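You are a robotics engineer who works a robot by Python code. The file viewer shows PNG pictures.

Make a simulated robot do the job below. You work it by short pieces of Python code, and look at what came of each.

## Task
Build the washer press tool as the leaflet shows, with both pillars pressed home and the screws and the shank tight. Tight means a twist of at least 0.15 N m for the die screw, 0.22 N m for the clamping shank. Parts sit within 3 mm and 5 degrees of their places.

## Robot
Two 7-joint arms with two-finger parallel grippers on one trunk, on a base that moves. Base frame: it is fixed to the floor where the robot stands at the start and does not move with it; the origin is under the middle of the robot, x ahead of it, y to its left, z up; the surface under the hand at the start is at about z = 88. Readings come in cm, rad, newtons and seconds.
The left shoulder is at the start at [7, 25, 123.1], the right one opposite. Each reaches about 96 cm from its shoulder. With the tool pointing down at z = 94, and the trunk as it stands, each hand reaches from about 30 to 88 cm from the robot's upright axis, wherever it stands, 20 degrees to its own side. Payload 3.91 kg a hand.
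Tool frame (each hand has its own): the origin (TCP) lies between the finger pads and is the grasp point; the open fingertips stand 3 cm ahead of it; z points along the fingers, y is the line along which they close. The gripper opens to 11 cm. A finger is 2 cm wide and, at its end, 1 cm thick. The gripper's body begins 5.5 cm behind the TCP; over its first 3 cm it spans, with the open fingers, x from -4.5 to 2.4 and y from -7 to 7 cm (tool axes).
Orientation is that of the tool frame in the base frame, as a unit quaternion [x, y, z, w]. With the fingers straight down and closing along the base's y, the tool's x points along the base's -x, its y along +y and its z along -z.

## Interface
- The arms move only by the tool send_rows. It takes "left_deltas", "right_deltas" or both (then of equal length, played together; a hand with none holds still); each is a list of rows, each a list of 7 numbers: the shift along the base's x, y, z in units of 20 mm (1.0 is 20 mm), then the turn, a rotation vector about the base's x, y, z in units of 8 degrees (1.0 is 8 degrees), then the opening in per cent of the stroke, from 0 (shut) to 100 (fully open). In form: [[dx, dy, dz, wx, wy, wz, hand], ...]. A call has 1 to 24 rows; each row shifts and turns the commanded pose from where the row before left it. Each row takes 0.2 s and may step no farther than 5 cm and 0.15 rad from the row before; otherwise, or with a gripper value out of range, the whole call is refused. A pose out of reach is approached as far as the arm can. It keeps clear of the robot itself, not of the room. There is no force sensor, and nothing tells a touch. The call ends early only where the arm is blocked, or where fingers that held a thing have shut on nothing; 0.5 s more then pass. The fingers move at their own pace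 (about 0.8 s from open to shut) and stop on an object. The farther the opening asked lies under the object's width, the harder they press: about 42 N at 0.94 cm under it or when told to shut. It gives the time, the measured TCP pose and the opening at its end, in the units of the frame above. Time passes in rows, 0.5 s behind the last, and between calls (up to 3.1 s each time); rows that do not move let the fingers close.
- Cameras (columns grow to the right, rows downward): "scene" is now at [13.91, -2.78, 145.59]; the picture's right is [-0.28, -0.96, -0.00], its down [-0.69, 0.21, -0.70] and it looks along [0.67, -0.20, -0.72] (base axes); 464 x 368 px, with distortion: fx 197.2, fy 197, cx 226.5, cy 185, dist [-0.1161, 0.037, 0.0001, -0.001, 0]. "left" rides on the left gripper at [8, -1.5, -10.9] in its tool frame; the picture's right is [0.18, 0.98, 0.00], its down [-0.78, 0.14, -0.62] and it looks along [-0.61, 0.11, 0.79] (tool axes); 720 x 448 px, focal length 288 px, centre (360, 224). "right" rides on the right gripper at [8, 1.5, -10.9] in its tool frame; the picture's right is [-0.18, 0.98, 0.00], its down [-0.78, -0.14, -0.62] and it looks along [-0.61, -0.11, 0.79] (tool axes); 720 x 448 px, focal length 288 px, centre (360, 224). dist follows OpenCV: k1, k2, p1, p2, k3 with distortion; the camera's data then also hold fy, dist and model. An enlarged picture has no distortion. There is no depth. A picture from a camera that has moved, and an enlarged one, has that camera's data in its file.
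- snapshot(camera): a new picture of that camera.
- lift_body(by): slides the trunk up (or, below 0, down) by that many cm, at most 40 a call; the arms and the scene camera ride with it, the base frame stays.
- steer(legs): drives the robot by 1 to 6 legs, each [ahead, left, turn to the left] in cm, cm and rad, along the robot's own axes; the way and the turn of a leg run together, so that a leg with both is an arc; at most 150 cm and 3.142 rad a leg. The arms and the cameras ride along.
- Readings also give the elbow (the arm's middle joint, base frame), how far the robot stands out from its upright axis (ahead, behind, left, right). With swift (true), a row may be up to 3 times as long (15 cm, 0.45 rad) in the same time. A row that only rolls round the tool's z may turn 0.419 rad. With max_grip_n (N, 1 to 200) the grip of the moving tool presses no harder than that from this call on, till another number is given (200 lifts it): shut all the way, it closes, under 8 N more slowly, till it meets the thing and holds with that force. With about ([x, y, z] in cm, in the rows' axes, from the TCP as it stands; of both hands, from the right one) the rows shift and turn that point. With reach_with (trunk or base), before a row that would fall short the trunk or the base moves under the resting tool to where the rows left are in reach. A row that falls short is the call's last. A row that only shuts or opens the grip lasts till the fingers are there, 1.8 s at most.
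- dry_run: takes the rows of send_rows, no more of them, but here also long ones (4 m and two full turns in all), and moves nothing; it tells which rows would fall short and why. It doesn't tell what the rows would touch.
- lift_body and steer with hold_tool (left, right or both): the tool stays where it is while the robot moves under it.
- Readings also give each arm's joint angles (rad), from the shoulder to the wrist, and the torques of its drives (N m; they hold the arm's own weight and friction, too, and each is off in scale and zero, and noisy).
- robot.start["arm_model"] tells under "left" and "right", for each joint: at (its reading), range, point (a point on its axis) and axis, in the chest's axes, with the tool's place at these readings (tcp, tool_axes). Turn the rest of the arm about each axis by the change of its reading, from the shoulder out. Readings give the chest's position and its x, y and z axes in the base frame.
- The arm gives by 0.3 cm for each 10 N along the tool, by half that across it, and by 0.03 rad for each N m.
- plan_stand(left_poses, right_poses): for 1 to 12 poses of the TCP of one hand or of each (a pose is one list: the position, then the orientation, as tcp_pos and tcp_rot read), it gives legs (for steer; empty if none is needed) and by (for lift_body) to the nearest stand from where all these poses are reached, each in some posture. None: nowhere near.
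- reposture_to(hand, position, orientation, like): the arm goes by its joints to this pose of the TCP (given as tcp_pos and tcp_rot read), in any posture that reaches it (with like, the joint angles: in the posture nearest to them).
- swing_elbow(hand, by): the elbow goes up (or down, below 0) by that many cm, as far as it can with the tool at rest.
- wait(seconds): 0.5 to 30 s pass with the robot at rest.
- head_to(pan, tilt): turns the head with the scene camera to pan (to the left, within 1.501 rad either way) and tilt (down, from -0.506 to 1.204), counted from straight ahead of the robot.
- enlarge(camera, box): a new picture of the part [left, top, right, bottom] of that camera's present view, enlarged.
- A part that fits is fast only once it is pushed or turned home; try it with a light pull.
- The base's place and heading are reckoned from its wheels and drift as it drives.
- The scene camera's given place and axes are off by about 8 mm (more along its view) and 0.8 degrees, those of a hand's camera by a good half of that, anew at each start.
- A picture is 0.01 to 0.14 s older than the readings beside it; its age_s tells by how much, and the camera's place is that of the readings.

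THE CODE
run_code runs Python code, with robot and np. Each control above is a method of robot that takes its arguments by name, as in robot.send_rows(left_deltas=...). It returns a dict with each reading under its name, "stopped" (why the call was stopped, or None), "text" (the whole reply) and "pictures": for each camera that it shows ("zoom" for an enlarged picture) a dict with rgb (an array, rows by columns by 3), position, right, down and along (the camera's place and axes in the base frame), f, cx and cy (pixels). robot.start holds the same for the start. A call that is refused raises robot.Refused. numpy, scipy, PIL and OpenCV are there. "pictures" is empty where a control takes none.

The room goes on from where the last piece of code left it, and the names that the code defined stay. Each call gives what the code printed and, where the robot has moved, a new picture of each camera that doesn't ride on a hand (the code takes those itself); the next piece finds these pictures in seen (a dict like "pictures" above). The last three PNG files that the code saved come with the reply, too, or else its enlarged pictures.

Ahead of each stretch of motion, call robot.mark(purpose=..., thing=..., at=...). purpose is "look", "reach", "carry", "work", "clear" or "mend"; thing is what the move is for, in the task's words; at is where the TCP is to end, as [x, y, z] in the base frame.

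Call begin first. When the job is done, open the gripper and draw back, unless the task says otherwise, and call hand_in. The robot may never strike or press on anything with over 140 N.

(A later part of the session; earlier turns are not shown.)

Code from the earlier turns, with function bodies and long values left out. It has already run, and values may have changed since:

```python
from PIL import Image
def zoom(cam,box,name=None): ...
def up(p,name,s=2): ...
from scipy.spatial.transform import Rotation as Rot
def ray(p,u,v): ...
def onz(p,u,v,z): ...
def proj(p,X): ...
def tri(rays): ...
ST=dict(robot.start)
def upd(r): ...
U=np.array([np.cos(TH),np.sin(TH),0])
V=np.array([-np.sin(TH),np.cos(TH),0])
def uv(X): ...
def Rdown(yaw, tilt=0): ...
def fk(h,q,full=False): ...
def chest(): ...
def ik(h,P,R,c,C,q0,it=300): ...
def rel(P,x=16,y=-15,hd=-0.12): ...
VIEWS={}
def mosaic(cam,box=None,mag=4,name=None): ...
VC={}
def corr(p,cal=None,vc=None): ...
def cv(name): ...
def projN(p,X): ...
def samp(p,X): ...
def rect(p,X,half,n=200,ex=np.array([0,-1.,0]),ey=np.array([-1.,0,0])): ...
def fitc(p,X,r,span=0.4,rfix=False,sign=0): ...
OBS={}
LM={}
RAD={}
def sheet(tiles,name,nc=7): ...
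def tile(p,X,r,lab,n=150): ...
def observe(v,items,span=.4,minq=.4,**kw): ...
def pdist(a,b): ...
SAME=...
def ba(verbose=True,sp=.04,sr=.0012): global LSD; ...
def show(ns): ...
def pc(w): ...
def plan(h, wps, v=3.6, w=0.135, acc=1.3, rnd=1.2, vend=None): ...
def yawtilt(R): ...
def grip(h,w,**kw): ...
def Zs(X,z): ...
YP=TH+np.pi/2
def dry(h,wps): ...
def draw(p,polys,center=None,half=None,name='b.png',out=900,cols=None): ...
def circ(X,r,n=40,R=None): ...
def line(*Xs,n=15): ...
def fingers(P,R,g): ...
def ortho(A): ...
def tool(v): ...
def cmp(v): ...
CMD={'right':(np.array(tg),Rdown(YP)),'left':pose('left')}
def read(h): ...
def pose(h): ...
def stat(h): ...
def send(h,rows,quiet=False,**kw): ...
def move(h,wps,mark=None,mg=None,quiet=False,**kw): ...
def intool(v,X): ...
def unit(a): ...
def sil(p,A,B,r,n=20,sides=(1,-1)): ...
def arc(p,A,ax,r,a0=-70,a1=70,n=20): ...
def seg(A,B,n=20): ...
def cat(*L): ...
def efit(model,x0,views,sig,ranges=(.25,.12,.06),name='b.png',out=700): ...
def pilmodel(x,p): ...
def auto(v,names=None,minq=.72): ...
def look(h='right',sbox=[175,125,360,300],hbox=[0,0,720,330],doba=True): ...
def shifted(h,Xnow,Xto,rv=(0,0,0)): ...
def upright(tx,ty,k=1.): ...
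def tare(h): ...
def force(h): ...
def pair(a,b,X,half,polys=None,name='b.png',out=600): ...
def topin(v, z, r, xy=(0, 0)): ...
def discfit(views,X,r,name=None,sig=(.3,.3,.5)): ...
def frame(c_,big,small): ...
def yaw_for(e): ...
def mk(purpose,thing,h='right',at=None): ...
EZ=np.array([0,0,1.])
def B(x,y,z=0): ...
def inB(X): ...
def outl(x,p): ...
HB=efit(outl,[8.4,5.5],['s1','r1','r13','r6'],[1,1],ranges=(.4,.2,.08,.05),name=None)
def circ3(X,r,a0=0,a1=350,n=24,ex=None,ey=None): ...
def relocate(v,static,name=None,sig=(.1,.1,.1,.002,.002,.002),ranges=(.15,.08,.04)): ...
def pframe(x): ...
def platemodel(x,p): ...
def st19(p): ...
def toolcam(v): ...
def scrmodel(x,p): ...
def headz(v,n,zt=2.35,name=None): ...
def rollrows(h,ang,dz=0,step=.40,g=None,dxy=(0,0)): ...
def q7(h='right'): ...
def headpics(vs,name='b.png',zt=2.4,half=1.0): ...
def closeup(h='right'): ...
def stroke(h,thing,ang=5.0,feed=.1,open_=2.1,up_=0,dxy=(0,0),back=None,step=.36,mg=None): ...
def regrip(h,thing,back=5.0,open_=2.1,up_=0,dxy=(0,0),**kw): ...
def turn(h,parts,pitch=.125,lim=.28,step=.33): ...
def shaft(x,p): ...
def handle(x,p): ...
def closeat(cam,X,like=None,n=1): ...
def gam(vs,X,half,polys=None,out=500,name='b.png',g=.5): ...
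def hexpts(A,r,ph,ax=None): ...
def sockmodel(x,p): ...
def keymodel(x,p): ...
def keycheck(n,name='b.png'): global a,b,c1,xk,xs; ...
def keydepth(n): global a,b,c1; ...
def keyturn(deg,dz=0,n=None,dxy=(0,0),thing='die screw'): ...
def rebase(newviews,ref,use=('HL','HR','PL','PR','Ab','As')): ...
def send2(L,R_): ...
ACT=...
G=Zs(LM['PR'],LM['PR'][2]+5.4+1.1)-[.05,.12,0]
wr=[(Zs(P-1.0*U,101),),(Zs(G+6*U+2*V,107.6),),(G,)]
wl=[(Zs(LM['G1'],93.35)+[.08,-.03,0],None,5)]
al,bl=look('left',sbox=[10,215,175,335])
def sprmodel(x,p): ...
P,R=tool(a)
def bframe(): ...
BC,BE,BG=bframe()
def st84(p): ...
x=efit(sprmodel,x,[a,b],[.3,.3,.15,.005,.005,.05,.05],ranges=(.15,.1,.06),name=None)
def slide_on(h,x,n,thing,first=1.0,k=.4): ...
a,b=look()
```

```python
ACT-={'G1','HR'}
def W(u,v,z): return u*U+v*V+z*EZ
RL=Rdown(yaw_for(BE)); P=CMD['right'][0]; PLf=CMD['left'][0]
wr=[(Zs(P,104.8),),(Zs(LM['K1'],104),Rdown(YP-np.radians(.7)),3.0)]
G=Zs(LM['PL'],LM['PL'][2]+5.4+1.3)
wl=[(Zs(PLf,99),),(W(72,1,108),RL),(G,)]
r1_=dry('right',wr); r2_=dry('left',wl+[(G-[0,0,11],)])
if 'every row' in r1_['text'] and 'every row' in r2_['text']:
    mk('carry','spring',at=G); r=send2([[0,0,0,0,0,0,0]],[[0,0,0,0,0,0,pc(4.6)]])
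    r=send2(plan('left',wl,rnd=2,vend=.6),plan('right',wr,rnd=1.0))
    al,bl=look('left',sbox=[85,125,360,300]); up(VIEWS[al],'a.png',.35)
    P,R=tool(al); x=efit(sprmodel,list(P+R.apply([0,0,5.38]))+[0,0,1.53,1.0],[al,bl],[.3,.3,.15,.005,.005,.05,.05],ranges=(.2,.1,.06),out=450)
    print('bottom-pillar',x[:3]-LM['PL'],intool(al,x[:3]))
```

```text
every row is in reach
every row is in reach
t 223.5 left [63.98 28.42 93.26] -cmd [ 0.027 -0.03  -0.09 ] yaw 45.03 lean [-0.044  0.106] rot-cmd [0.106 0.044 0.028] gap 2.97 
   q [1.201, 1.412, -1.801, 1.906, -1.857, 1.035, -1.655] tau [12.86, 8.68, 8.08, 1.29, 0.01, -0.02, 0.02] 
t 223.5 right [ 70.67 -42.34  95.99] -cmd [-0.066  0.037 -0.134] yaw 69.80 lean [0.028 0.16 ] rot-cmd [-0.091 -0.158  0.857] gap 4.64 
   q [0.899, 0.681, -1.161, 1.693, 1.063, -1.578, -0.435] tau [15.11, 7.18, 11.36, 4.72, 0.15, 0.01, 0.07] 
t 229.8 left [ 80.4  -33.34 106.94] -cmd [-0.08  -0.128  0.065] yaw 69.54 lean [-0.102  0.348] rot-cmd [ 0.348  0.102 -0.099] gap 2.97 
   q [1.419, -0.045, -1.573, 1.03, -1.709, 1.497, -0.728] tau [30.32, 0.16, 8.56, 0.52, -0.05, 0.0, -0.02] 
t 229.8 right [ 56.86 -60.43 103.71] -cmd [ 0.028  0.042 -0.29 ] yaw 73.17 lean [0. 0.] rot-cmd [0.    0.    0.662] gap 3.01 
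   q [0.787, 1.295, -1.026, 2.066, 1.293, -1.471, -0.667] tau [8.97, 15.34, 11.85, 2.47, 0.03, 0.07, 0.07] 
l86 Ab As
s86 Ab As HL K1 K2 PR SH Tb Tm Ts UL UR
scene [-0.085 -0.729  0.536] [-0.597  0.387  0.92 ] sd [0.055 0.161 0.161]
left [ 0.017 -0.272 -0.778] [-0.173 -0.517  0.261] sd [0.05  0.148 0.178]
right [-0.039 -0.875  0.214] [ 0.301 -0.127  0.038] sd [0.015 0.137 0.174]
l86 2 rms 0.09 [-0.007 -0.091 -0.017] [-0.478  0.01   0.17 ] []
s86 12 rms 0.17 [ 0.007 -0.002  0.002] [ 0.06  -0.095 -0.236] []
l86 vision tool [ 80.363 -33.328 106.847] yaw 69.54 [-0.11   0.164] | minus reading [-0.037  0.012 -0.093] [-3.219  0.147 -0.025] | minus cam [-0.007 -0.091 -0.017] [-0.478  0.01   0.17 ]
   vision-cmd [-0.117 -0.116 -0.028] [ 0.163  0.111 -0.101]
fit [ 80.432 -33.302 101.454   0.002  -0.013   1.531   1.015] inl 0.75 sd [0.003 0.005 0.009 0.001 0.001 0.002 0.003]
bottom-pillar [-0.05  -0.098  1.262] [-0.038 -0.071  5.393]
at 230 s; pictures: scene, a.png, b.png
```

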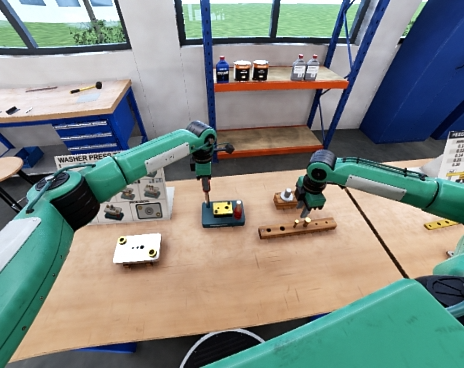

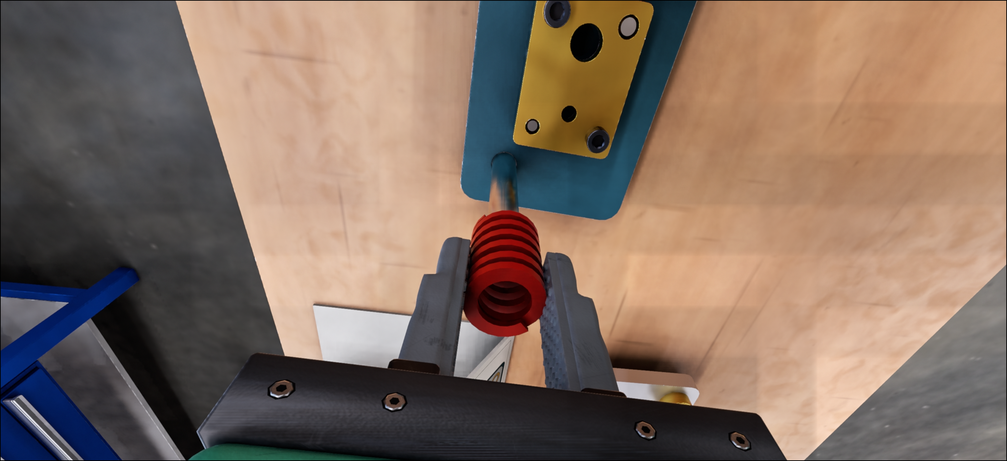

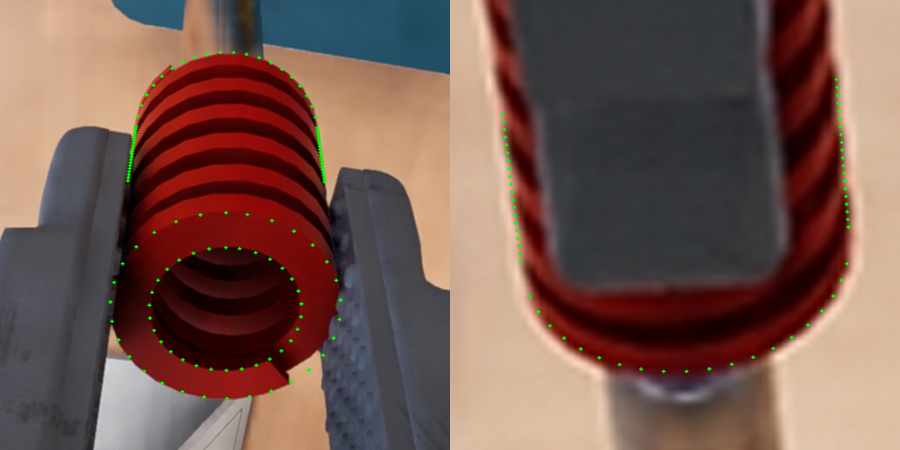

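```python
cq=closeat('left',LM['QF'],al,3); im=rect(cv(cq),LM['QF'],.8,401,np.array([1.,0,0]),np.array([0,-1.,0])); Image.fromarray((255*(im/255.)**.5).astype(np.uint8)).save('c.png')
slide_on('left',x,'PL','spring',k=0)
al,bl=look('left',sbox=[85,125,360,300]); pair(al,bl,B(-6,3,3),6,out=450); print(tool(al)[0][2]-5.39-LM['HL'][2])
TC,TE,TG=frame(['Tm'],['UR'],['UL']); an=np.arctan2(TE[1],TE[0])+np.arctan2(3,6); TE=np.array([np.cos(an),np.sin(an),0]); TG=np.cross(EZ,TE); print(TC,np.degrees(an))
def Tp(x,y,z=0): return TC+x*TE+y*TG+z*EZ
def toutl(x,p): return cat(seg(Tp(-6,-x[1]),Tp(3,-x[1])),seg(Tp(-3,x[1]),Tp(6,x[1])),seg(Tp(x[0],0),Tp(x[0],3.5)),seg(Tp(-x[0],-3.5),Tp(-x[0],0)),seg(Tp(-6,-x[1],-x[2]),Tp(6,-x[1],-x[2])))
HT=efit(toutl,[8.2,5.1,1.7],['s1','s16b','l1','s79b'],[1,1,1],ranges=(.4,.2,.08,.05),name='a.png',out=350); print(LM['UL'][2]-TC[2])
```

```text
t 232.3 left [ 80.48 -33.09 104.7 ] -cmd [-0.049  0.024  0.087] yaw 69.54 lean [-0.102  0.348] rot-cmd [ 0.348  0.102 -0.099] gap 2.97 
   q [1.389, -0.047, -1.588, 1.016, -1.723, 1.468, -0.737] tau [31.32, 0.52, 8.85, 1.06, 0.04, 0.12, 0.06] 
   force on the world [-0.707  0.52   1.763] dtau [1.   0.36 0.29 0.54 0.09 0.12 0.08]
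t 234.5 left [ 80.29 -33.2   96.11] -cmd [-0.239 -0.086  0.117] yaw 69.54 lean [-0.037  0.254] rot-cmd [ 0.254  0.037 -0.099] gap 2.97 
   q [1.279, -0.091, -1.646, 0.895, -1.775, 1.353, -0.791] tau [28.84, -0.1, 7.2, 1.12, -0.04, 0.18, 0.09] 
   force on the world [-0.887  0.553 -2.535] dtau [-1.48 -0.26 -1.36  0.6   0.01  0.18  0.11]
l88 Ab As
s88 Ab As K1 K2 PR SH Tb Tm Ts UL UR
scene [-0.076 -0.722  0.518] [-0.592  0.377  0.914] sd [0.054 0.161 0.161]
left [ 0.055 -0.277 -0.789] [-0.174 -0.526  0.246] sd [0.044 0.144 0.177]
right [-0.039 -0.876  0.213] [ 0.3   -0.125  0.029] sd [0.015 0.136 0.174]
l88 2 rms 0.14 [-0.089 -0.01   0.   ] [-0.037  0.114 -0.157] []
s88 11 rms 0.17 [0.003 0.003 0.001] [ 0.095 -0.032 -0.149] []
l88 vision tool [ 80.403 -33.168  96.026] yaw 69.55 [0.022 0.177] | minus reading [ 0.113  0.032 -0.084] [-1.347 -1.024  0.208] | minus cam [-0.089 -0.01   0.   ] [-0.037  0.114 -0.157]
   vision-cmd [-0.126 -0.055  0.032] [ 0.177 -0.022 -0.087]
0.05964434750882219
[72.744 -2.553 91.753] -107.24112669536407
fit [8.223 5.228 1.786] inl 1.00 sd [0.002 0.002 0.008]
1.377550353848065
at 235 s; pictures: scene, c.png, b.png, a.png
```

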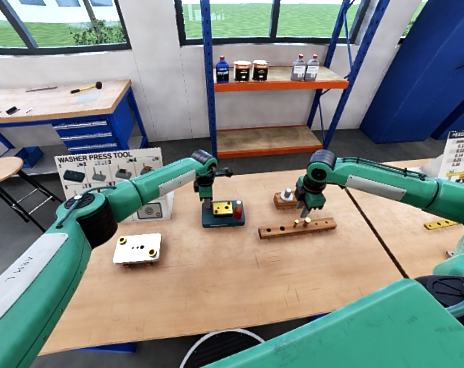

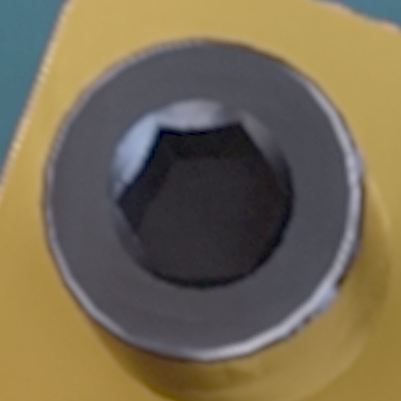

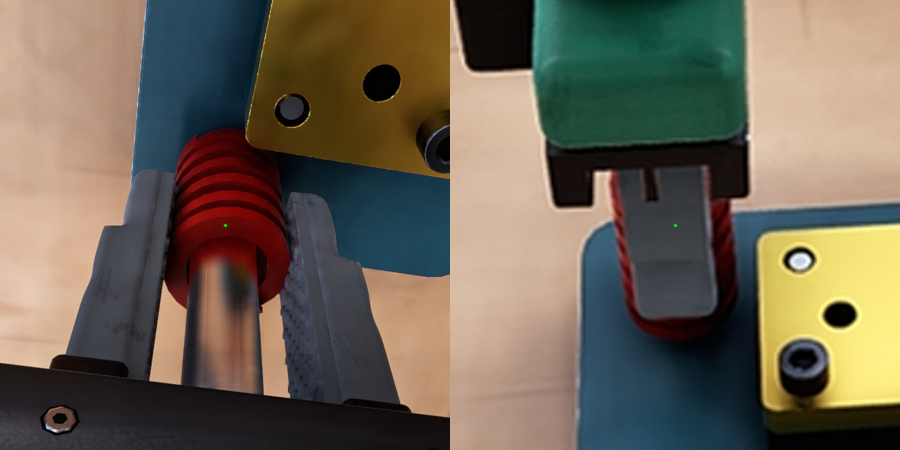

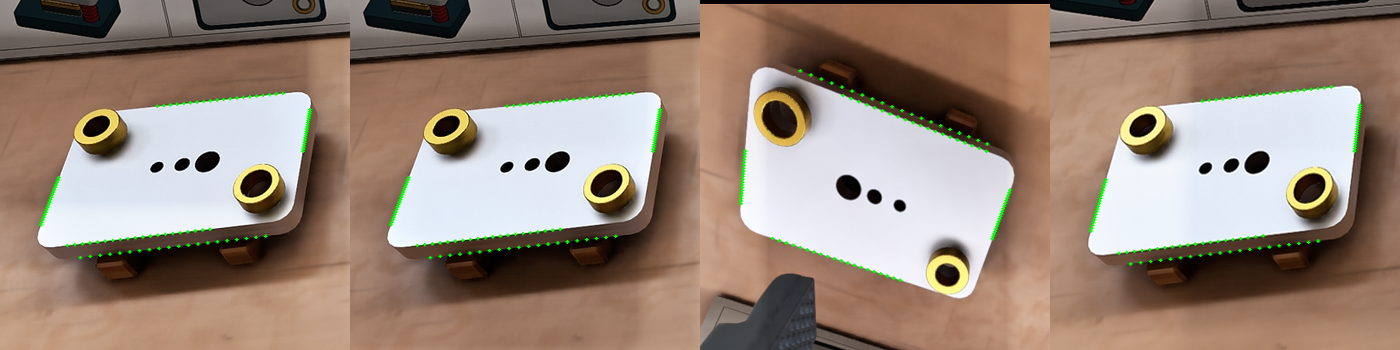

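```python
ACT.discard('HL')
P=CMD['left'][0]; RT=Rdown(yaw_for(TE)); G=Zs(TC,TC[2]+3.08+.9)+[.1,0,0]
wl=[(Zs(P,105),),(W(73,6,103),RT,11),(G+[0,0,3],),(G,)]
r2_=dry('left',wl)
mk('clear','spring','left'); r=grip('left',4.6,quiet=True)
r=move('left',wl,('reach','top plate'),rnd=1.0,vend=.6)
al,bl=look('left',sbox=[85,125,360,300]); up(VIEWS[al],'a.png',.35)
def tframe():
    TC,TE,TG=frame(['UL','UR'],['UR'],['UL']); an=np.arctan2(TE[1],TE[0])+np.arctan2(3,6); TE=np.array([np.cos(an),np.sin(an),0]); return Zs(TC,LM['Tm'][2]),TE,np.cross(EZ,TE)
TC,TE,TG=tframe(); print(intool(al,TC),tool(al)[1].inv().apply(TE))
ims=[]
for s in (1,-1):
    for v in ('l83',al):
        g_=VIEWS[v]['st']['left_finger_gap']; X=np.array([.96,s*(g_/2+.07),3.08]); ims.append(draw(toolcam(v),[X],X,.5,name=None,out=250)['rgb'])
sheet(ims,'b.png',4)
```

```text
every row is in reach
t 239.5 left [72.8  -2.58 95.72] -cmd [-0.044 -0.027 -0.013] yaw 72.59 lean [-0.092 -0.068] rot-cmd [-0.068  0.092 -0.165] gap 10.99 
   q [1.253, 0.723, -1.686, 1.77, -1.878, 1.304, -0.654] tau [24.37, 3.71, 9.57, 1.9, 0.09, 0.16, 0.09] 
l89 Tb Tm Ts UL UR
s89 Ab As K1 K2 PL PR SH Tb Tm Ts UR
scene [-0.075 -0.729  0.517] [-0.597  0.376  0.922] sd [0.053 0.161 0.161]
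left [ 0.086 -0.242 -0.762] [-0.124 -0.552  0.246] sd [0.04  0.141 0.176]
right [-0.037 -0.877  0.215] [ 0.296 -0.131  0.034] sd [0.015 0.136 0.173]
l89 5 rms 0.24 [-0.09   0.062 -0.009] [-0.08   0.103 -0.126] []
s89 11 rms 0.18 [-0.004  0.001  0.013] [ 0.062 -0.079 -0.123] []
l89 vision tool [72.777 -2.535 95.676] yaw 72.58 [-0.13  -0.102] | minus reading [-0.023  0.045 -0.044] [-0.589  0.655 -0.271] | minus cam [-0.09   0.062 -0.009] [-0.08   0.103 -0.126]
   vision-cmd [-0.067  0.019 -0.058] [-0.102  0.13  -0.181]
[0.007 0.015 3.93 ] [ 1.    -0.003  0.002]
at 240 s; pictures: scene, a.png, b.png
```

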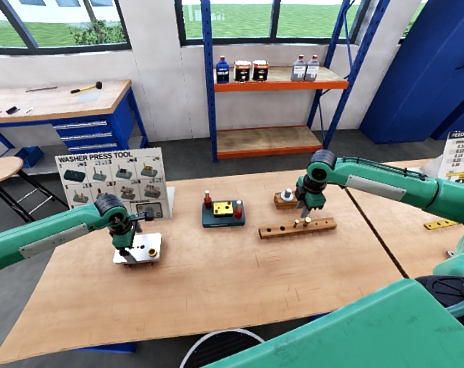

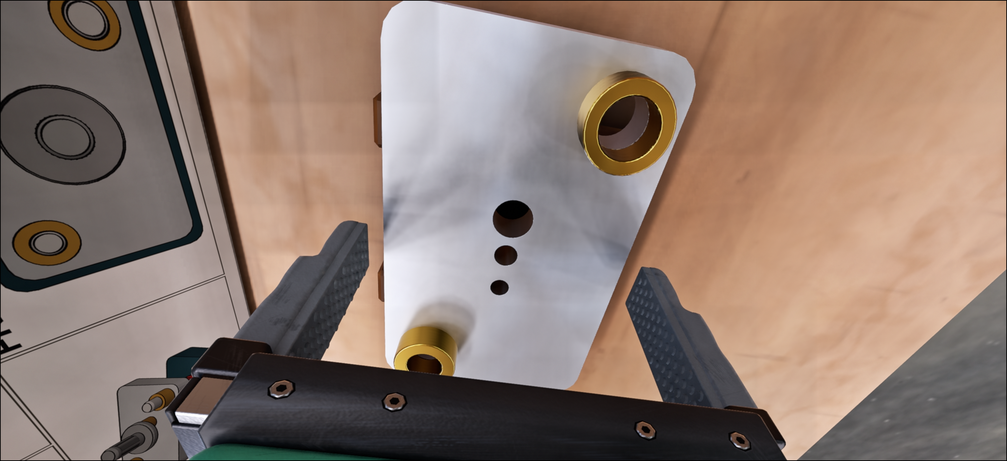

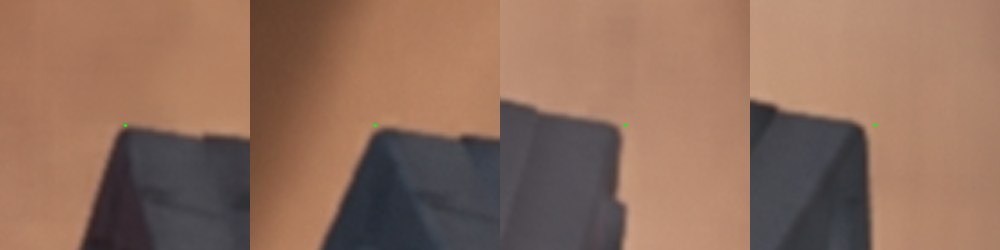

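```python
tare('left'); P,R=CMD['left']
r=move('left',[(P+[0,0,-3.0],Rot.from_euler('z',.003)*R)],('reach','top plate'),v=.9,acc=.4); F=force('left')
lag=read('left')[0][2]-CMD['left'][0][2]
if lag<.25 and F[2]>-6:
    r=grip('left',0); ACT-={'Tb','Tm','Ts','UL','UR'}
    BC,BE,BG=bframe(); P=CMD['left'][0]; G=B(0,0,9.62+1.2+2.72)+[.08,.05,0]; RL=Rdown(yaw_for(BE)+.002)
    wl=[(P+[0,0,4],),(Zs(B(-17,-4),G[2]+.9),RL),(Zs(B(-4,0),G[2]+.7),),(G,)]
    r=move('left',wl,('carry','top plate'),v=2.8,acc=.7,rnd=1.5,vend=.5); F=force('left')
al,bl=look('left',sbox=[85,125,360,300]); up(VIEWS[al],'a.png',.35); q=draw(cv(bl),[BC],B(0,0,8),11,out=600)
p=mosaic('right',[100,120,460,330],4,'r90'); up(p,'c.png',.6)
```

```text
t 241.0 left [72.93 -2.57 92.72] -cmd [ 0.086 -0.017 -0.013] yaw 72.59 lean [-0.092 -0.068] rot-cmd [-0.068  0.092 -0.337] gap 10.99 
   q [1.211, 0.703, -1.702, 1.724, -1.911, 1.262, -0.665] tau [23.69, 4.3, 9.28, 2.22, 0.04, 0.04, 0.03] 
   force on the world [ 0.213 -0.399 -1.197] dtau [-0.68  0.59 -0.29  0.32 -0.05 -0.12 -0.06]
t 242.0 left [72.94 -2.55 92.74] -cmd [0.096 0.003 0.007] yaw 73.01 lean [-0.252 -0.044] rot-cmd [-0.044  0.252  0.076] gap 10.38 
   q [1.21, 0.703, -1.7, 1.723, -1.911, 1.264, -0.658] tau [23.16, 3.95, 8.64, 2.38, 0.06, -0.15, 0.07] 
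t 246.9 left [ 75.86 -37.81 104.18] -cmd [ 0.174 -0.078  0.065] yaw 69.96 lean [0.15  0.385] rot-cmd [ 0.385 -0.151  0.199] gap 10.38 
   q [1.382, -0.127, -1.609, 1.051, -1.731, 1.468, -0.614] tau [34.62, -0.46, 11.6, 1.44, 0.03, 0.16, 0.04] 
   force on the world [ 0.506 -0.177 12.555] dtau [10.25 -4.17  2.03 -0.46 -0.06  0.   -0.05]
l90 
s90 Ab As K1 K2 SH
scene [-0.075 -0.729  0.518] [-0.597  0.376  0.922] sd [0.053 0.161 0.161]
left [ 0.085 -0.243 -0.762] [-0.124 -0.551  0.247] sd [0.04  0.141 0.176]
right [-0.037 -0.878  0.215] [ 0.296 -0.131  0.034] sd [0.015 0.136 0.173]
s90 5 rms 0.15 [-0.002  0.001  0.004] [-0.111  0.007  0.015] []
l90 vision tool [ 75.602 -37.755 104.061] yaw 69.90 [-0.092  0.31 ] | minus reading [-0.258  0.055 -0.119] [-1.309  4.231 -1.03 ] | minus cam [0. 0. 0.] [0. 0. 0.]
   vision-cmd [-0.084 -0.024 -0.054] [0.31  0.091 0.139]
at 247 s; pictures: scene, a.png, b.png, c.png
```

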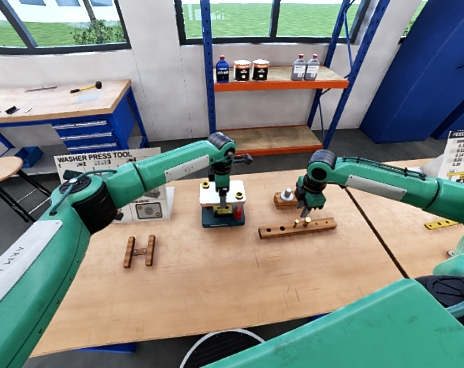

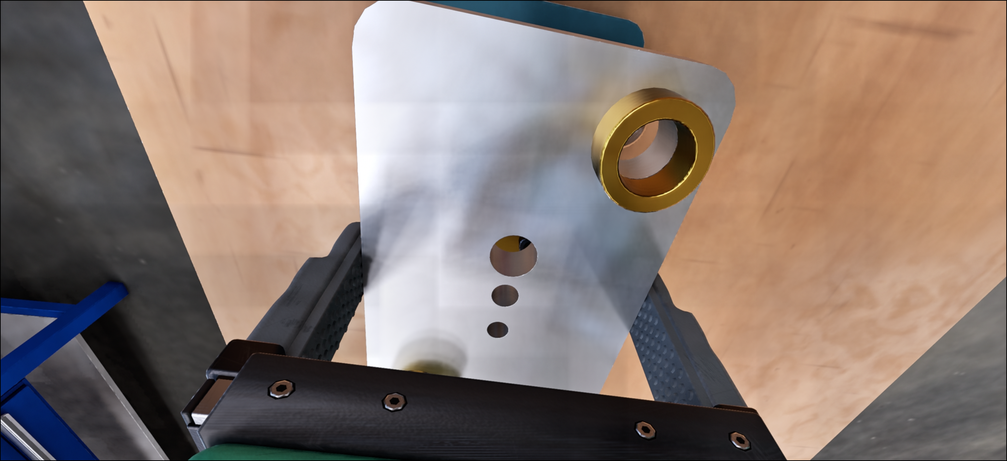

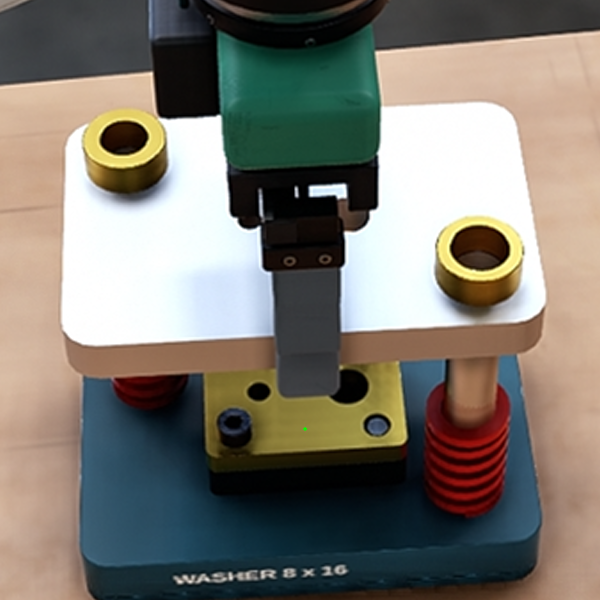

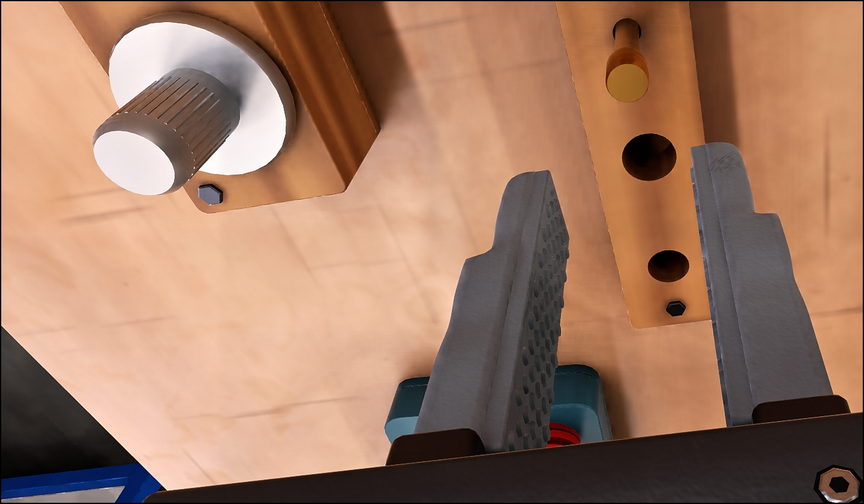

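```python
BC,BE,BG=bframe()
def topmodel(x,p):
    C,e,g,n=pframe(x); T=lambda a_,b_,c_=0:C+a_*e+b_*g+c_*n
    if p['cam']=='scene':
        return cat(circ3(T(-6,3,1.39),.855,ex=e,ey=g),circ3(T(6,-3,1.39),1.005,ex=e,ey=g),seg(T(3.5,HT[1]),T(7,HT[1]),10),seg(T(HT[0],-1),T(HT[0],4)),seg(T(-HT[0],-4),T(-HT[0],3)),seg(T(-7,-HT[1]),T(-2,-HT[1])),seg(T(2,-HT[1]),T(7,-HT[1])),
                   sil(p,LM['PR']-4.3*EZ,LM['PR']-2.6*EZ,.95,8))
    X,Tn=cat(circ3(T(6,-3,1.39),1.005,ex=e,ey=g),circ3(T(1.7,0),.82,ex=e,ey=g),circ3(T(0,0),.5,ex=e,ey=g),circ3(T(-1.7,0),.42,ex=e,ey=g),seg(T(2,HT[1]),T(7,HT[1])),seg(T(-7,HT[1]),T(-2,HT[1])),seg(T(-7,-HT[1]),T(-2,-HT[1])),
             seg(B(HB[0],-4),B(HB[0],-.5)),seg(B(7.2,-HB[1]),B(7.5,-HB[1]),6))
    o=p['position']; R=Rot.from_rotvec(x[9:12]); return o+R.apply(X-o)+x[6:9],Tn
P,R=tool(al); x=efit(topmodel,list(inB(P+R.apply([0,0,.93])))+[0]*9,[al,bl],[1,1,1,.1,.1,.1,.06,.06,.06,.0015,.0015,.0015],ranges=(.25,.12,.06,.04),out=600)
C,e,g,n=pframe(x); print('rot deg',np.degrees(x[3:6]),'in tool',intool(al,C))
for nm,(i,j) in(('PL',(-6,3)),('PR',(6,-3))): print(nm,C+i*e+j*g-1.8*n-LM[nm])
c1=closeat('left',LM['PR'],al,2); o=cv(al)['position']; fx=lambda X:o+Rot.from_rotvec(x[9:12]).apply(X-o)+x[6:9]
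gam([c1],LM['PR'],2,[fx(circ(LM['PR'],.803)),fx(circ(C+6*e-3*g-1.8*n,1.0))],name='a.png',g=.7)
```

```text
fit [ 0.028  0.055 12.5    0.012  0.     0.004 -0.008  0.111  0.081 -0.003  0.004 -0.002] inl 0.94 sd [0.004 0.02  0.022 0.001 0.001 0.001 0.021 0.014 0.023 0.001 0.001 0.001]
rot deg [0.709 0.023 0.244] in tool [ 0.057 -0.071  0.987]
PL [ 0.031 -0.002  1.141]
PR [ 0.066 -0.037  1.017]
at 247 s; pictures: b.png, a.png
```

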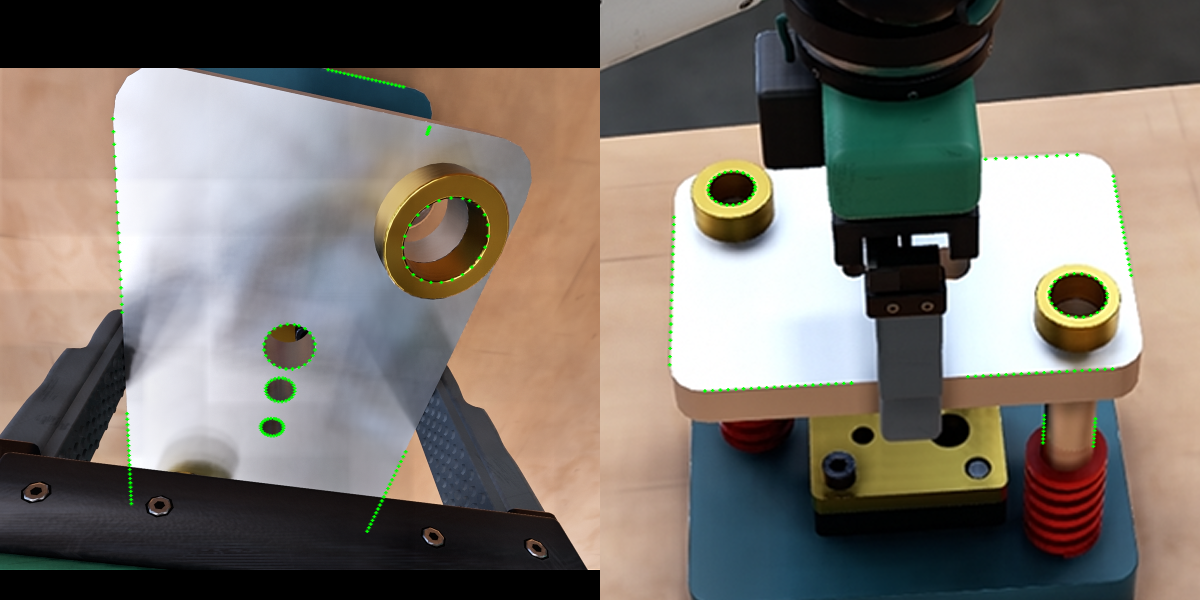

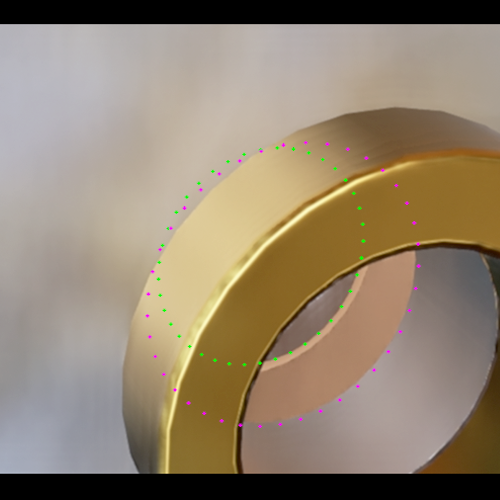

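```python
tare('left'); P,R=shifted('left',C-1.8*n,(LM['PL']+LM['PR'])/2+[0,0,.3],-.75*x[3:6])
r=move('left',[(P,R),(P-[0,0,1.2],)],('carry','top plate'),v=.4,acc=.4,rnd=.08); F=force('left'); lag=read('left')[0][2]-CMD['left'][0][2]
if lag<.3 and F[2]>-7 and not ST['stopped']:
    r=move('left',[(CMD['left'][0]-[0,0,4.0],)],('carry','top plate'),v=.7,acc=.4,vend=.3); F=force('left')
al,bl=look('left',sbox=[85,125,360,300]); pair(al,bl,B(2,0,6),9,out=550); print(inB(tool(al)[0]-[0,0,.98]))
```

```text
t 248.4 left [ 75.73 -37.76 102.23] -cmd [ 0.093 -0.074  0.095] yaw 69.48 lean [ 0.036 -0.254] rot-cmd [ 0.278 -0.02  -0.097] gap 10.38 
   q [1.356, -0.124, -1.623, 1.044, -1.747, 1.433, -0.625] tau [33.08, -0.62, 10.67, 1.16, -0.14, 0.21, -0.01] 
   force on the world [ 0.499  0.19  -2.822] dtau [-1.54 -0.16 -0.93 -0.28 -0.17  0.05 -0.05]
t 250.3 left [ 75.65 -37.82  98.3 ] -cmd [ 0.013 -0.134  0.165] yaw 69.54 lean [-0.029 -0.16 ] rot-cmd [ 0.372  0.045 -0.032] gap 10.38 
   q [1.306, -0.145, -1.653, 0.986, -1.772, 1.384, -0.651] tau [28.07, -1.34, 8.03, 1.18, 0.12, 0.33, -0.09] 
   force on the world [ -1.211   0.121 -11.014] dtau [-6.55 -0.88 -3.57 -0.26  0.09  0.17 -0.13]
l92 PR
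s92 K1 K2 PL PR SH
scene [-0.074 -0.729  0.517] [-0.597  0.376  0.922] sd [0.053 0.161 0.161]
left [ 0.087 -0.242 -0.762] [-0.122 -0.551  0.246] sd [0.038 0.14  0.176]
right [-0.037 -0.878  0.215] [ 0.296 -0.131  0.034] sd [0.015 0.136 0.173]
l92 1 rms 0.01 [-0.005  0.001  0.002] [-0.005  0.    -0.012] []
s92 5 rms 0.23 [ 0.004 -0.004  0.002] [ 0.083 -0.126 -0.185] []
l92 vision tool [ 75.615 -37.786  98.363] yaw 69.45 [ 0.039 -0.219] | minus reading [-0.035  0.034  0.063] [-1.03  -1.186 -1.7  ] | minus cam [-0.005  0.001  0.002] [-0.005  0.    -0.012]
   vision-cmd [-0.022 -0.1    0.227] [ 0.313 -0.023 -0.129]
[0.001 0.009 6.808]
at 250 s; pictures: scene, b.png
```

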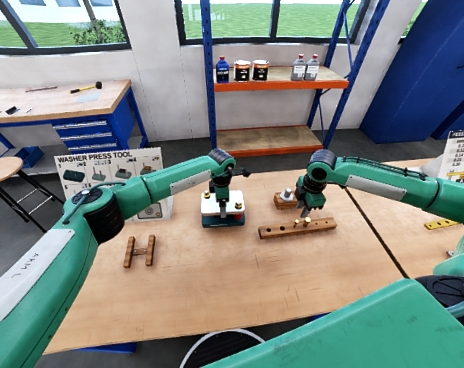

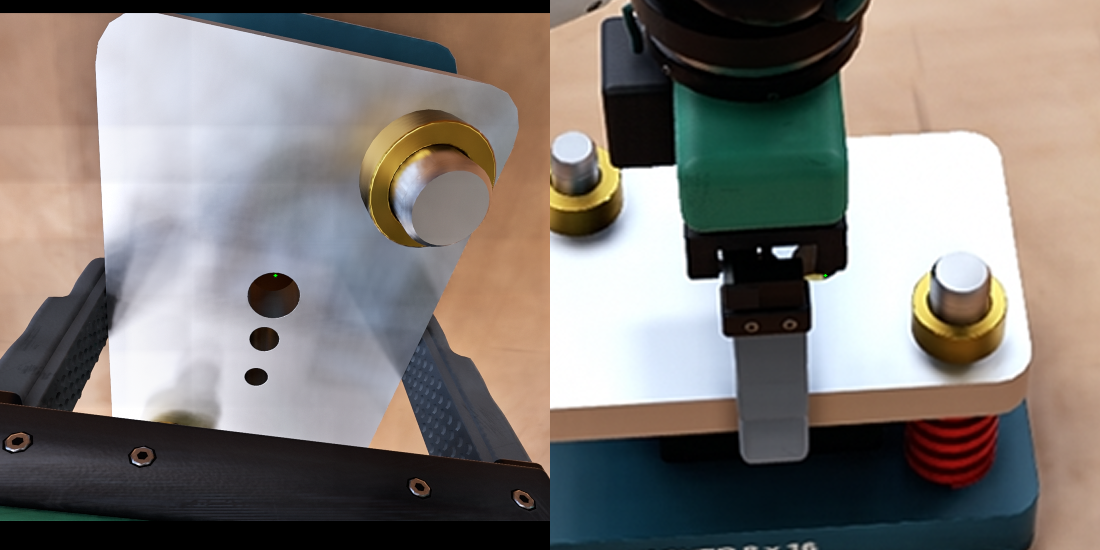

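```python
VC['r90']=np.zeros(6); auto('r90'); ba(False,.06,.0012); cmp('r90'); show(['K1','K2','SH'])
def head(n,r):
    return efit(lambda x,p:cat(arc(p,LM[n]-x[0]*EZ,EZ,r,-75,-50,8),arc(p,LM[n]-x[0]*EZ,EZ,r,50,75,8)),[1.2],['s1','r1','r54','r55'],[1],ranges=(.3,.1,.05),name=None)
hk=[head('K1',.61)[0],head('K2',1.01)[0]]
P=CMD['left'][0]; wl=[(Zs(P,105.3),),(W(62,18,112),)]
off=tool('r90')[0]-CMD['right'][0]; print(off)
G=LM['K1']+[0,0,3.08-hk[0]+.28]-Zs(off,-.1)
mk('clear','top plate','left'); r=grip('left',11,quiet=True)
mk('reach','thin punch',at=G); r=send2(plan('left',wl,rnd=1.0,acc=.9),plan('right',[(G,None,2.6)],vend=.5))
for nm,xx,rr in(('Ns',-1.7,.42),('Nm',0,.5),('Nb',1.7,.82)): LM[nm]=B(xx,0,6.8); RAD[nm]=rr; ACT.add(nm)
SAME.append(['Ns','Nm','Nb']); ACT-={'Ab','As'}
a,b=look(); print(intool(a,LM['K1'])); up(VIEWS[a],'a.png',.3); q=draw(cv(b),[BC],B(0,0,5),11,out=500); print([inB(LM[n]) for n in('Ns','Nm','Nb')])
```

```text
r90 K1 SH
r90 vision tool [ 56.906 -60.419 103.722] yaw 73.21 [-0.028  0.166] | minus reading [0.006 0.031 0.032] [ 1.296 -0.702  0.824] | minus cam [-0.001 -0.057  0.051] [-0.364 -0.364  0.086]
K1 [ 56.836 -60.472  94.71 ] uv [ 71.885 -41.469] r 0.614 sd [0.016 0.017 0.221]
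K2 [ 55.502 -64.772  94.7  ] uv [ 71.85  -45.972] r 1.017 sd [0.018 0.018 0.221]
SH [ 69.919 -65.569  96.892] uv [ 85.883 -42.569] r 1.060 sd [0.019 0.02  0.221]
fit [1.226] inl 1.00 sd [0.004]
fit [1.229] inl 0.98 sd [0.005]
[ 0.075  0.054 -0.278]
t 255.4 left [ 64.52  -0.66 112.02] -cmd [-0.036  0.023  0.02 ] yaw 69.64 lean [ 0.131 -0.188] rot-cmd [ 0.343 -0.114  0.063] gap 10.99 
   q [1.456, 0.897, -1.557, 2.176, -1.677, 1.543, -0.529] tau [20.14, 2.78, 8.74, 0.13, -0.07, -0.01, 0.08] 
t 255.4 right [ 56.95 -60.33  96.73] -cmd [ 0.189  0.195 -0.214] yaw 73.17 lean [-0.068  0.092] rot-cmd [0.092 0.068 0.662] gap 2.72 
   q [0.693, 1.246, -1.079, 1.983, 1.192, -1.353, -0.684] tau [8.73, 17.82, 11.2, 3.74, 0.11, 0.08, 0.01] 
r93 K1 K2 SH
s93 K1 Nb Nm Ns PL PR SH
scene [-0.07  -0.73   0.516] [-0.599  0.373  0.93 ] sd [0.052 0.161 0.16 ]
left [ 0.087 -0.24  -0.764] [-0.124 -0.55   0.251] sd [0.038 0.14  0.176]
right [-0.036 -0.876  0.212] [ 0.299 -0.139  0.034] sd [0.015 0.136 0.173]
r93 3 rms 0.17 [0.077 0.025 0.031] [-0.086 -0.226  0.538] []
s93 7 rms 2.60 [-0.015  0.012  0.028] [ 0.218 -0.065 -0.526] [('K1', 9.7)]
r93 vision tool [ 56.798 -60.433  96.835] yaw 73.18 [-0.113  0.169] | minus reading [-0.152 -0.103  0.105] [1.349 0.786 0.223] | minus cam [0.077 0.025 0.031] [-0.086 -0.226  0.538]
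   vision-cmd [ 0.037  0.092 -0.109] [0.17  0.112 0.675]
[ 0.033 -0.05   2.125]
[array([-1.692,  0.001,  6.8  ]), array([ 0.002, -0.017,  6.8  ]), array([ 1.706, -0.019,  6.8  ])]
at 255 s; pictures: scene, a.png, b.png
```

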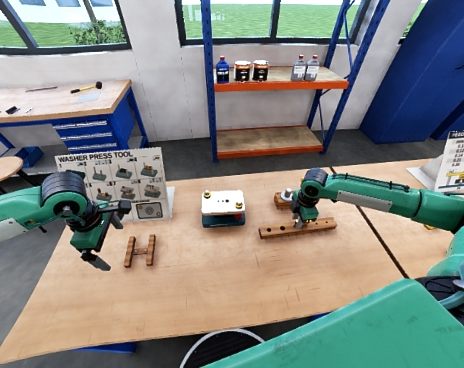

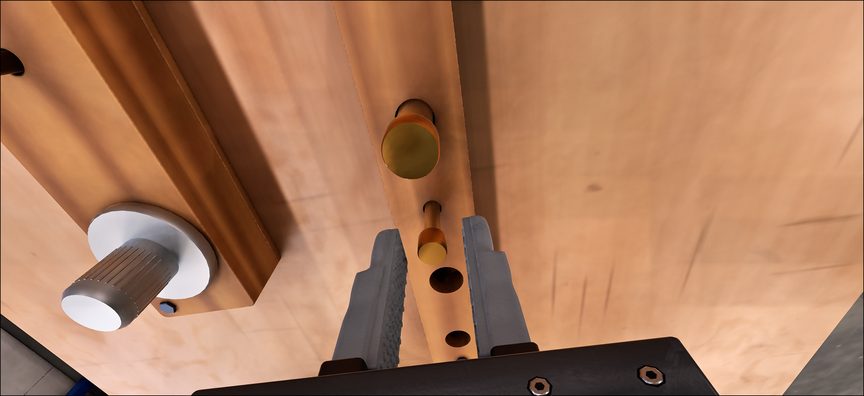

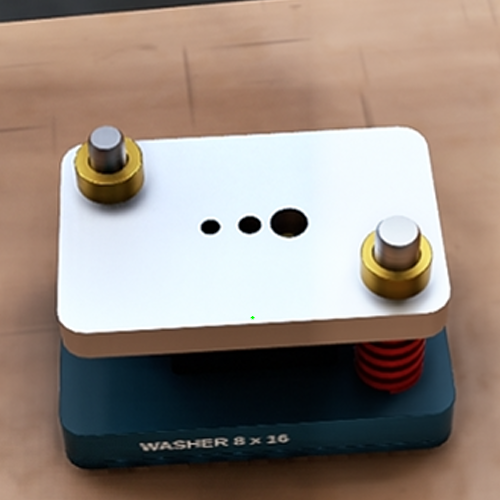

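```python
del OBS[('s93','K1')]; ACT.discard('K1')
mk('reach','thin punch'); r=grip('right',0)
P=CMD['right'][0]; RB=Rdown(yaw_for(BE)-np.radians(.7)); G=Zs(LM['Ns'],106.8)-[.04,.08,0]
wr=[(Zs(P,104),),(Zs(B(-.5,-8),107.8),RB),(G,)]
r=move('right',wr,('carry','thin punch'),rnd=1.2,vend=.5)
a,b=look(); up(VIEWS[a],'a.png',.3); P,R=tool(a); pair(a,b,P+R.apply([0,0,6.5]),4,[circ(LM['Ns'],.42),circ(P+R.apply([0.03,0,8.3]),.39)],out=500); print([inB(LM[n]) for n in('Ns','Nm','Nb')],[RAD[n] for n in('Ns','Nm','Nb')])
```

```text
t 256.0 right [ 56.95 -60.36  96.72] -cmd [ 0.189  0.165 -0.224] yaw 73.17 lean [-0.137  0.184] rot-cmd [0.185 0.136 0.662] gap 1.12 
   q [0.693, 1.246, -1.079, 1.983, 1.194, -1.353, -0.686] tau [9.04, 17.45, 11.24, 2.94, 0.12, 0.12, 0.03] 
t 260.1 right [ 76.39 -36.11 106.63] -cmd [ 0.233  0.166 -0.17 ] yaw 70.05 lean [0.028 0.16 ] rot-cmd [ 0.159 -0.03   1.108] gap 1.12 
   q [1.14, 0.522, -1.192, 1.602, 1.196, -1.723, -0.361] tau [17.56, 2.16, 12.48, 3.74, 0.18, 0.08, 0.04] 
r94 Nb Nm
s94 K2 Nb Nm Ns PL PR SH
scene [-0.07  -0.729  0.516] [-0.599  0.373  0.93 ] sd [0.052 0.16  0.16 ]
left [ 0.087 -0.24  -0.764] [-0.124 -0.55   0.251] sd [0.038 0.139 0.175]
right [-0.036 -0.876  0.212] [ 0.299 -0.139  0.034] sd [0.015 0.136 0.173]
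r94 2 rms 0.01 [-0.    -0.001  0.   ] [-0.001  0.    -0.002] []
s94 7 rms 0.13 [0.001 0.    0.007] [ 0.008 -0.026 -0.187] []
r94 vision tool [ 76.264 -36.16  106.669] yaw 70.04 [ 0.113 -0.08 ] | minus reading [-0.126 -0.05   0.039] [-4.189 -1.491 -0.134] | minus cam [-0.    -0.001  0.   ] [-0.001  0.    -0.002]
   vision-cmd [ 0.107  0.116 -0.131] [-0.082 -0.113  1.101]
[array([-1.698,  0.049,  6.752]), array([0.002, 0.032, 6.752]), array([1.706, 0.029, 6.752])] [np.float64(0.38008974651276556), np.float64(0.49973448603087584), np.float64(0.8209535557089157)]
at 260 s; pictures: scene, a.png, b.png
```

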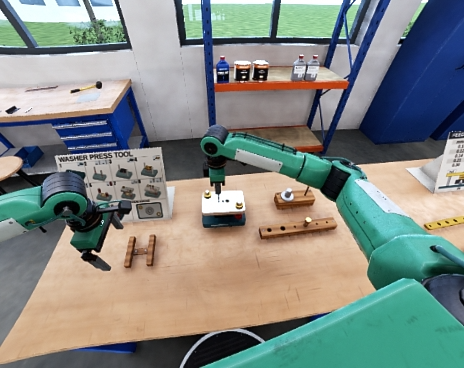

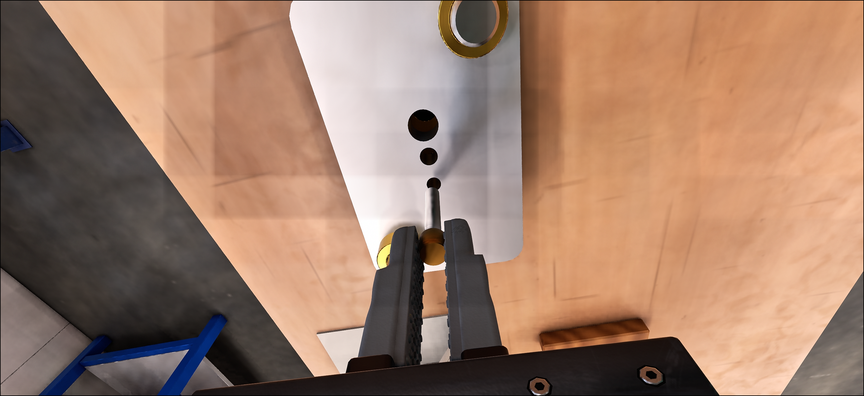

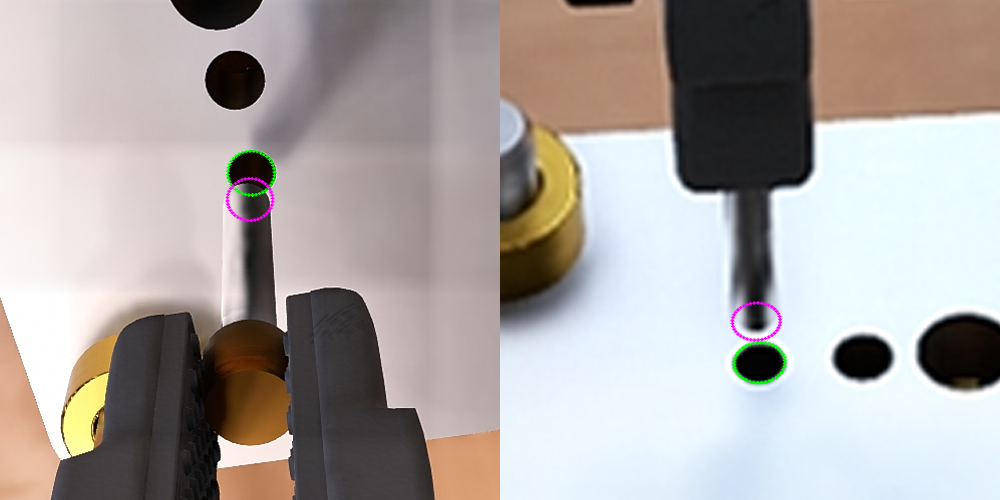

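```python
RAD['Ns']=.42
def punmodel(x,p):
    A=x[:3]; ax=unit(np.array([x[3],x[4],1])); r=x[5]
    if p['cam']=='scene': return cat(sil(p,A+ax*1.2,A+ax*3.3,r,14),arc(p,A,ax,r-.06,-25,25,6))
    return cat(sil(p,A+ax*.3,A+ax*3.8,r),arc(p,A+.1*ax,ax,r-.02,-55,55),arc(p,A+ax*x[6],ax,HR_,130,230,14),arc(p,A+ax*(x[6]-1.2),ax,HR_,-60,60,14))
HR_=.6; c1=closeat('right',LM['Ns']+[0,0,3],a,2); P,R=tool(a)
x=efit(punmodel,list(P+R.apply([0.02,0,8.1]))+[0,0,.38,6.0],[c1,b],[.3,.3,.3,.01,.01,.03,.3],ranges=(.12,.08,.05),out=450)
xs=efit(lambda x,p:arc(p,x[:3],EZ,x[3],-100,100,30),list(LM['Ns'])+[.42],[c1,b],[.3,.3,.03,.05],ranges=(.1,.05),name=None)
ax=unit(np.array([x[3],x[4],1])); print('tip-hole',x[:3]-xs[:3],'in tool',intool(a,x[:3]),intool(a,x[:3]+x[6]*ax))
```

```text
fit [ 76.312 -36.248  98.48   -0.005   0.019   0.399   5.988] inl 0.82 sd [0.006 0.008 0.019 0.003 0.004 0.002 0.041]
fit [ 76.223 -36.21   97.359   0.424] inl 1.00 sd [0.003 0.004 0.011 0.003]
tip-hole [ 0.089 -0.038  1.12 ] in tool [ 0.061 -0.056  8.189] [-0.03  -0.003  2.201]
at 260 s; pictures: b.png
```

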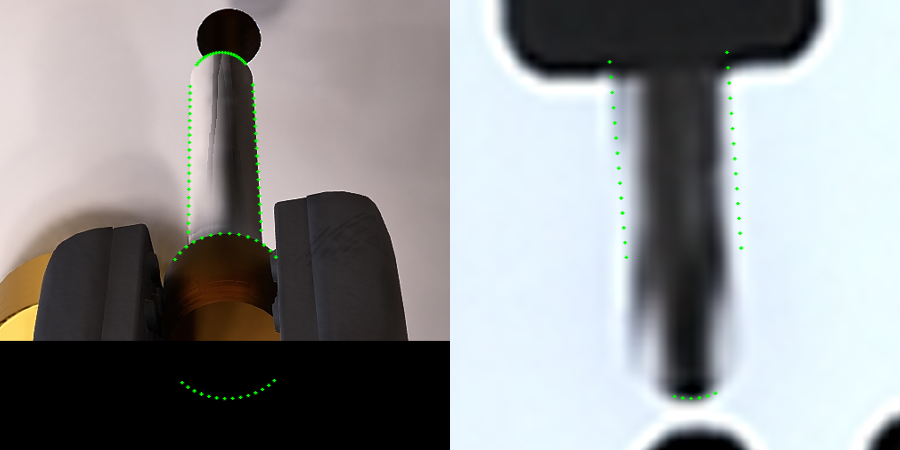

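```python
def punmodel(x,p):
    A=x[:3]; ax=unit(np.array([x[3],x[4],1])); r=x[5]
    if p['cam']=='scene': return cat(sil(p,A+ax*1.8,A+ax*3.3,x[7],14),sil(p,A+ax*-.35,A+ax*.3,x[8],8),arc(p,A,ax,r-.06,-20,20,6))
    return cat(sil(p,A+ax*.3,A+ax*3.8,r),arc(p,A+.1*ax,ax,r-.02,-55,55),arc(p,A+ax*x[6],ax,HR_,130,230,14),arc(p,A+ax*(x[6]-1.2),ax,HR_,-60,60,14))
x=efit(punmodel,list(P+R.apply([0.02,-.04,8.15]))+[0,0,.395,6.0,.26,.15],[a,b],[.3,.3,.3,.01,.01,.03,.3,.05,.05],ranges=(.1,.06,.04),out=400,name='a.png')
ax=unit(np.array([x[3],x[4],1])); IN=intool(a,x[:3]); print('tip-hole',x[:3]-xs[:3],'in tool',IN,intool(a,x[:3]+x[6]*ax))
r=move('right',[shifted('right',x[:3],xs[:3]+[0,0,.3],upright(x[3],x[4],.5))],('carry','thin punch'),v=.6,acc=.4)
def puncheck(n):
    global a,b,x,xs
    a,b=look(); P,R=tool(a); T=P+R.apply(IN)
    x=efit(punmodel,list(T)+[0,0]+list(x[5:]),[a,b],[.3,.3,.04,.01,.01,.01,.05,.05,.05],ranges=(.1,.06,.04),name=None)
    xs=efit(lambda x,p:arc(p,x[:3],EZ,x[3],-85,85,30),xs,[a,b],[.3,.3,.03,.01],ranges=(.12,.05),name=None)
    print('tip-hole',x[:3]-xs[:3],'rigid',T-xs[:3]); gam([a,b],xs[:3]+[0,0,.4],1.5,[circ(xs[:3],xs[3]),circ(x[:3],x[5])],out=400,g=1)
puncheck('Ns')
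```

```text
fit [ 76.329 -36.225  98.431  -0.02   -0.009   0.399   6.282   0.269   0.148] inl 0.99 sd [0.004 0.005 0.014 0.002 0.003 0.002 0.027 0.006 0.007]
tip-hole [ 0.106 -0.015  1.071] in tool [ 0.034 -0.064  8.238] [0.137 0.022 1.957]
t 261.1 right [ 76.35 -36.19 105.92] -cmd [ 0.214  0.032 -0.11 ] yaw 69.95 lean [-0.629 -0.3  ] rot-cmd [-0.023  0.049  1.014] gap 1.12 
   q [1.133, 0.517, -1.197, 1.588, 1.194, -1.721, -0.367] tau [17.47, 2.32, 12.05, 3.54, 0.12, 0.18, 0.0] 
r96 Nb Nm
s96 K2 Nb Nm Ns PL PR SH
scene [-0.069 -0.731  0.515] [-0.599  0.373  0.93 ] sd [0.052 0.16  0.16 ]
left [ 0.087 -0.239 -0.766] [-0.123 -0.55   0.251] sd [0.038 0.139 0.175]
right [-0.036 -0.875  0.21 ] [ 0.299 -0.139  0.033] sd [0.015 0.135 0.173]
r96 2 rms 0.19 [ 0.018 -0.019  0.007] [-0.054 -0.065  0.018] []
s96 7 rms 0.19 [0.006 0.003 0.006] [-0.016 -0.047  0.06 ] []
r96 vision tool [ 76.23  -36.128 105.863] yaw 70.05 [-0.671 -0.296] | minus reading [-0.12   0.062 -0.057] [0.094 0.731 1.75 ] | minus cam [ 0.018 -0.019  0.007] [-0.054 -0.065  0.018]
   vision-cmd [ 0.094  0.093 -0.168] [-0.017  0.091  1.115]
fit [ 76.177 -36.23   97.632  -0.008  -0.008   0.398   6.306   0.268   0.214] inl 0.88 sd [0.004 0.006 0.016 0.002 0.003 0.002 0.029 0.006 0.009]
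fit [ 76.201 -36.212  97.379   0.423] inl 1.00 sd [0.004 0.004 0.012 0.004]
tip-hole [-0.024 -0.018  0.253] rigid [-0.019 -0.013  0.247]
at 261 s; pictures: scene, a.png, b.png
```

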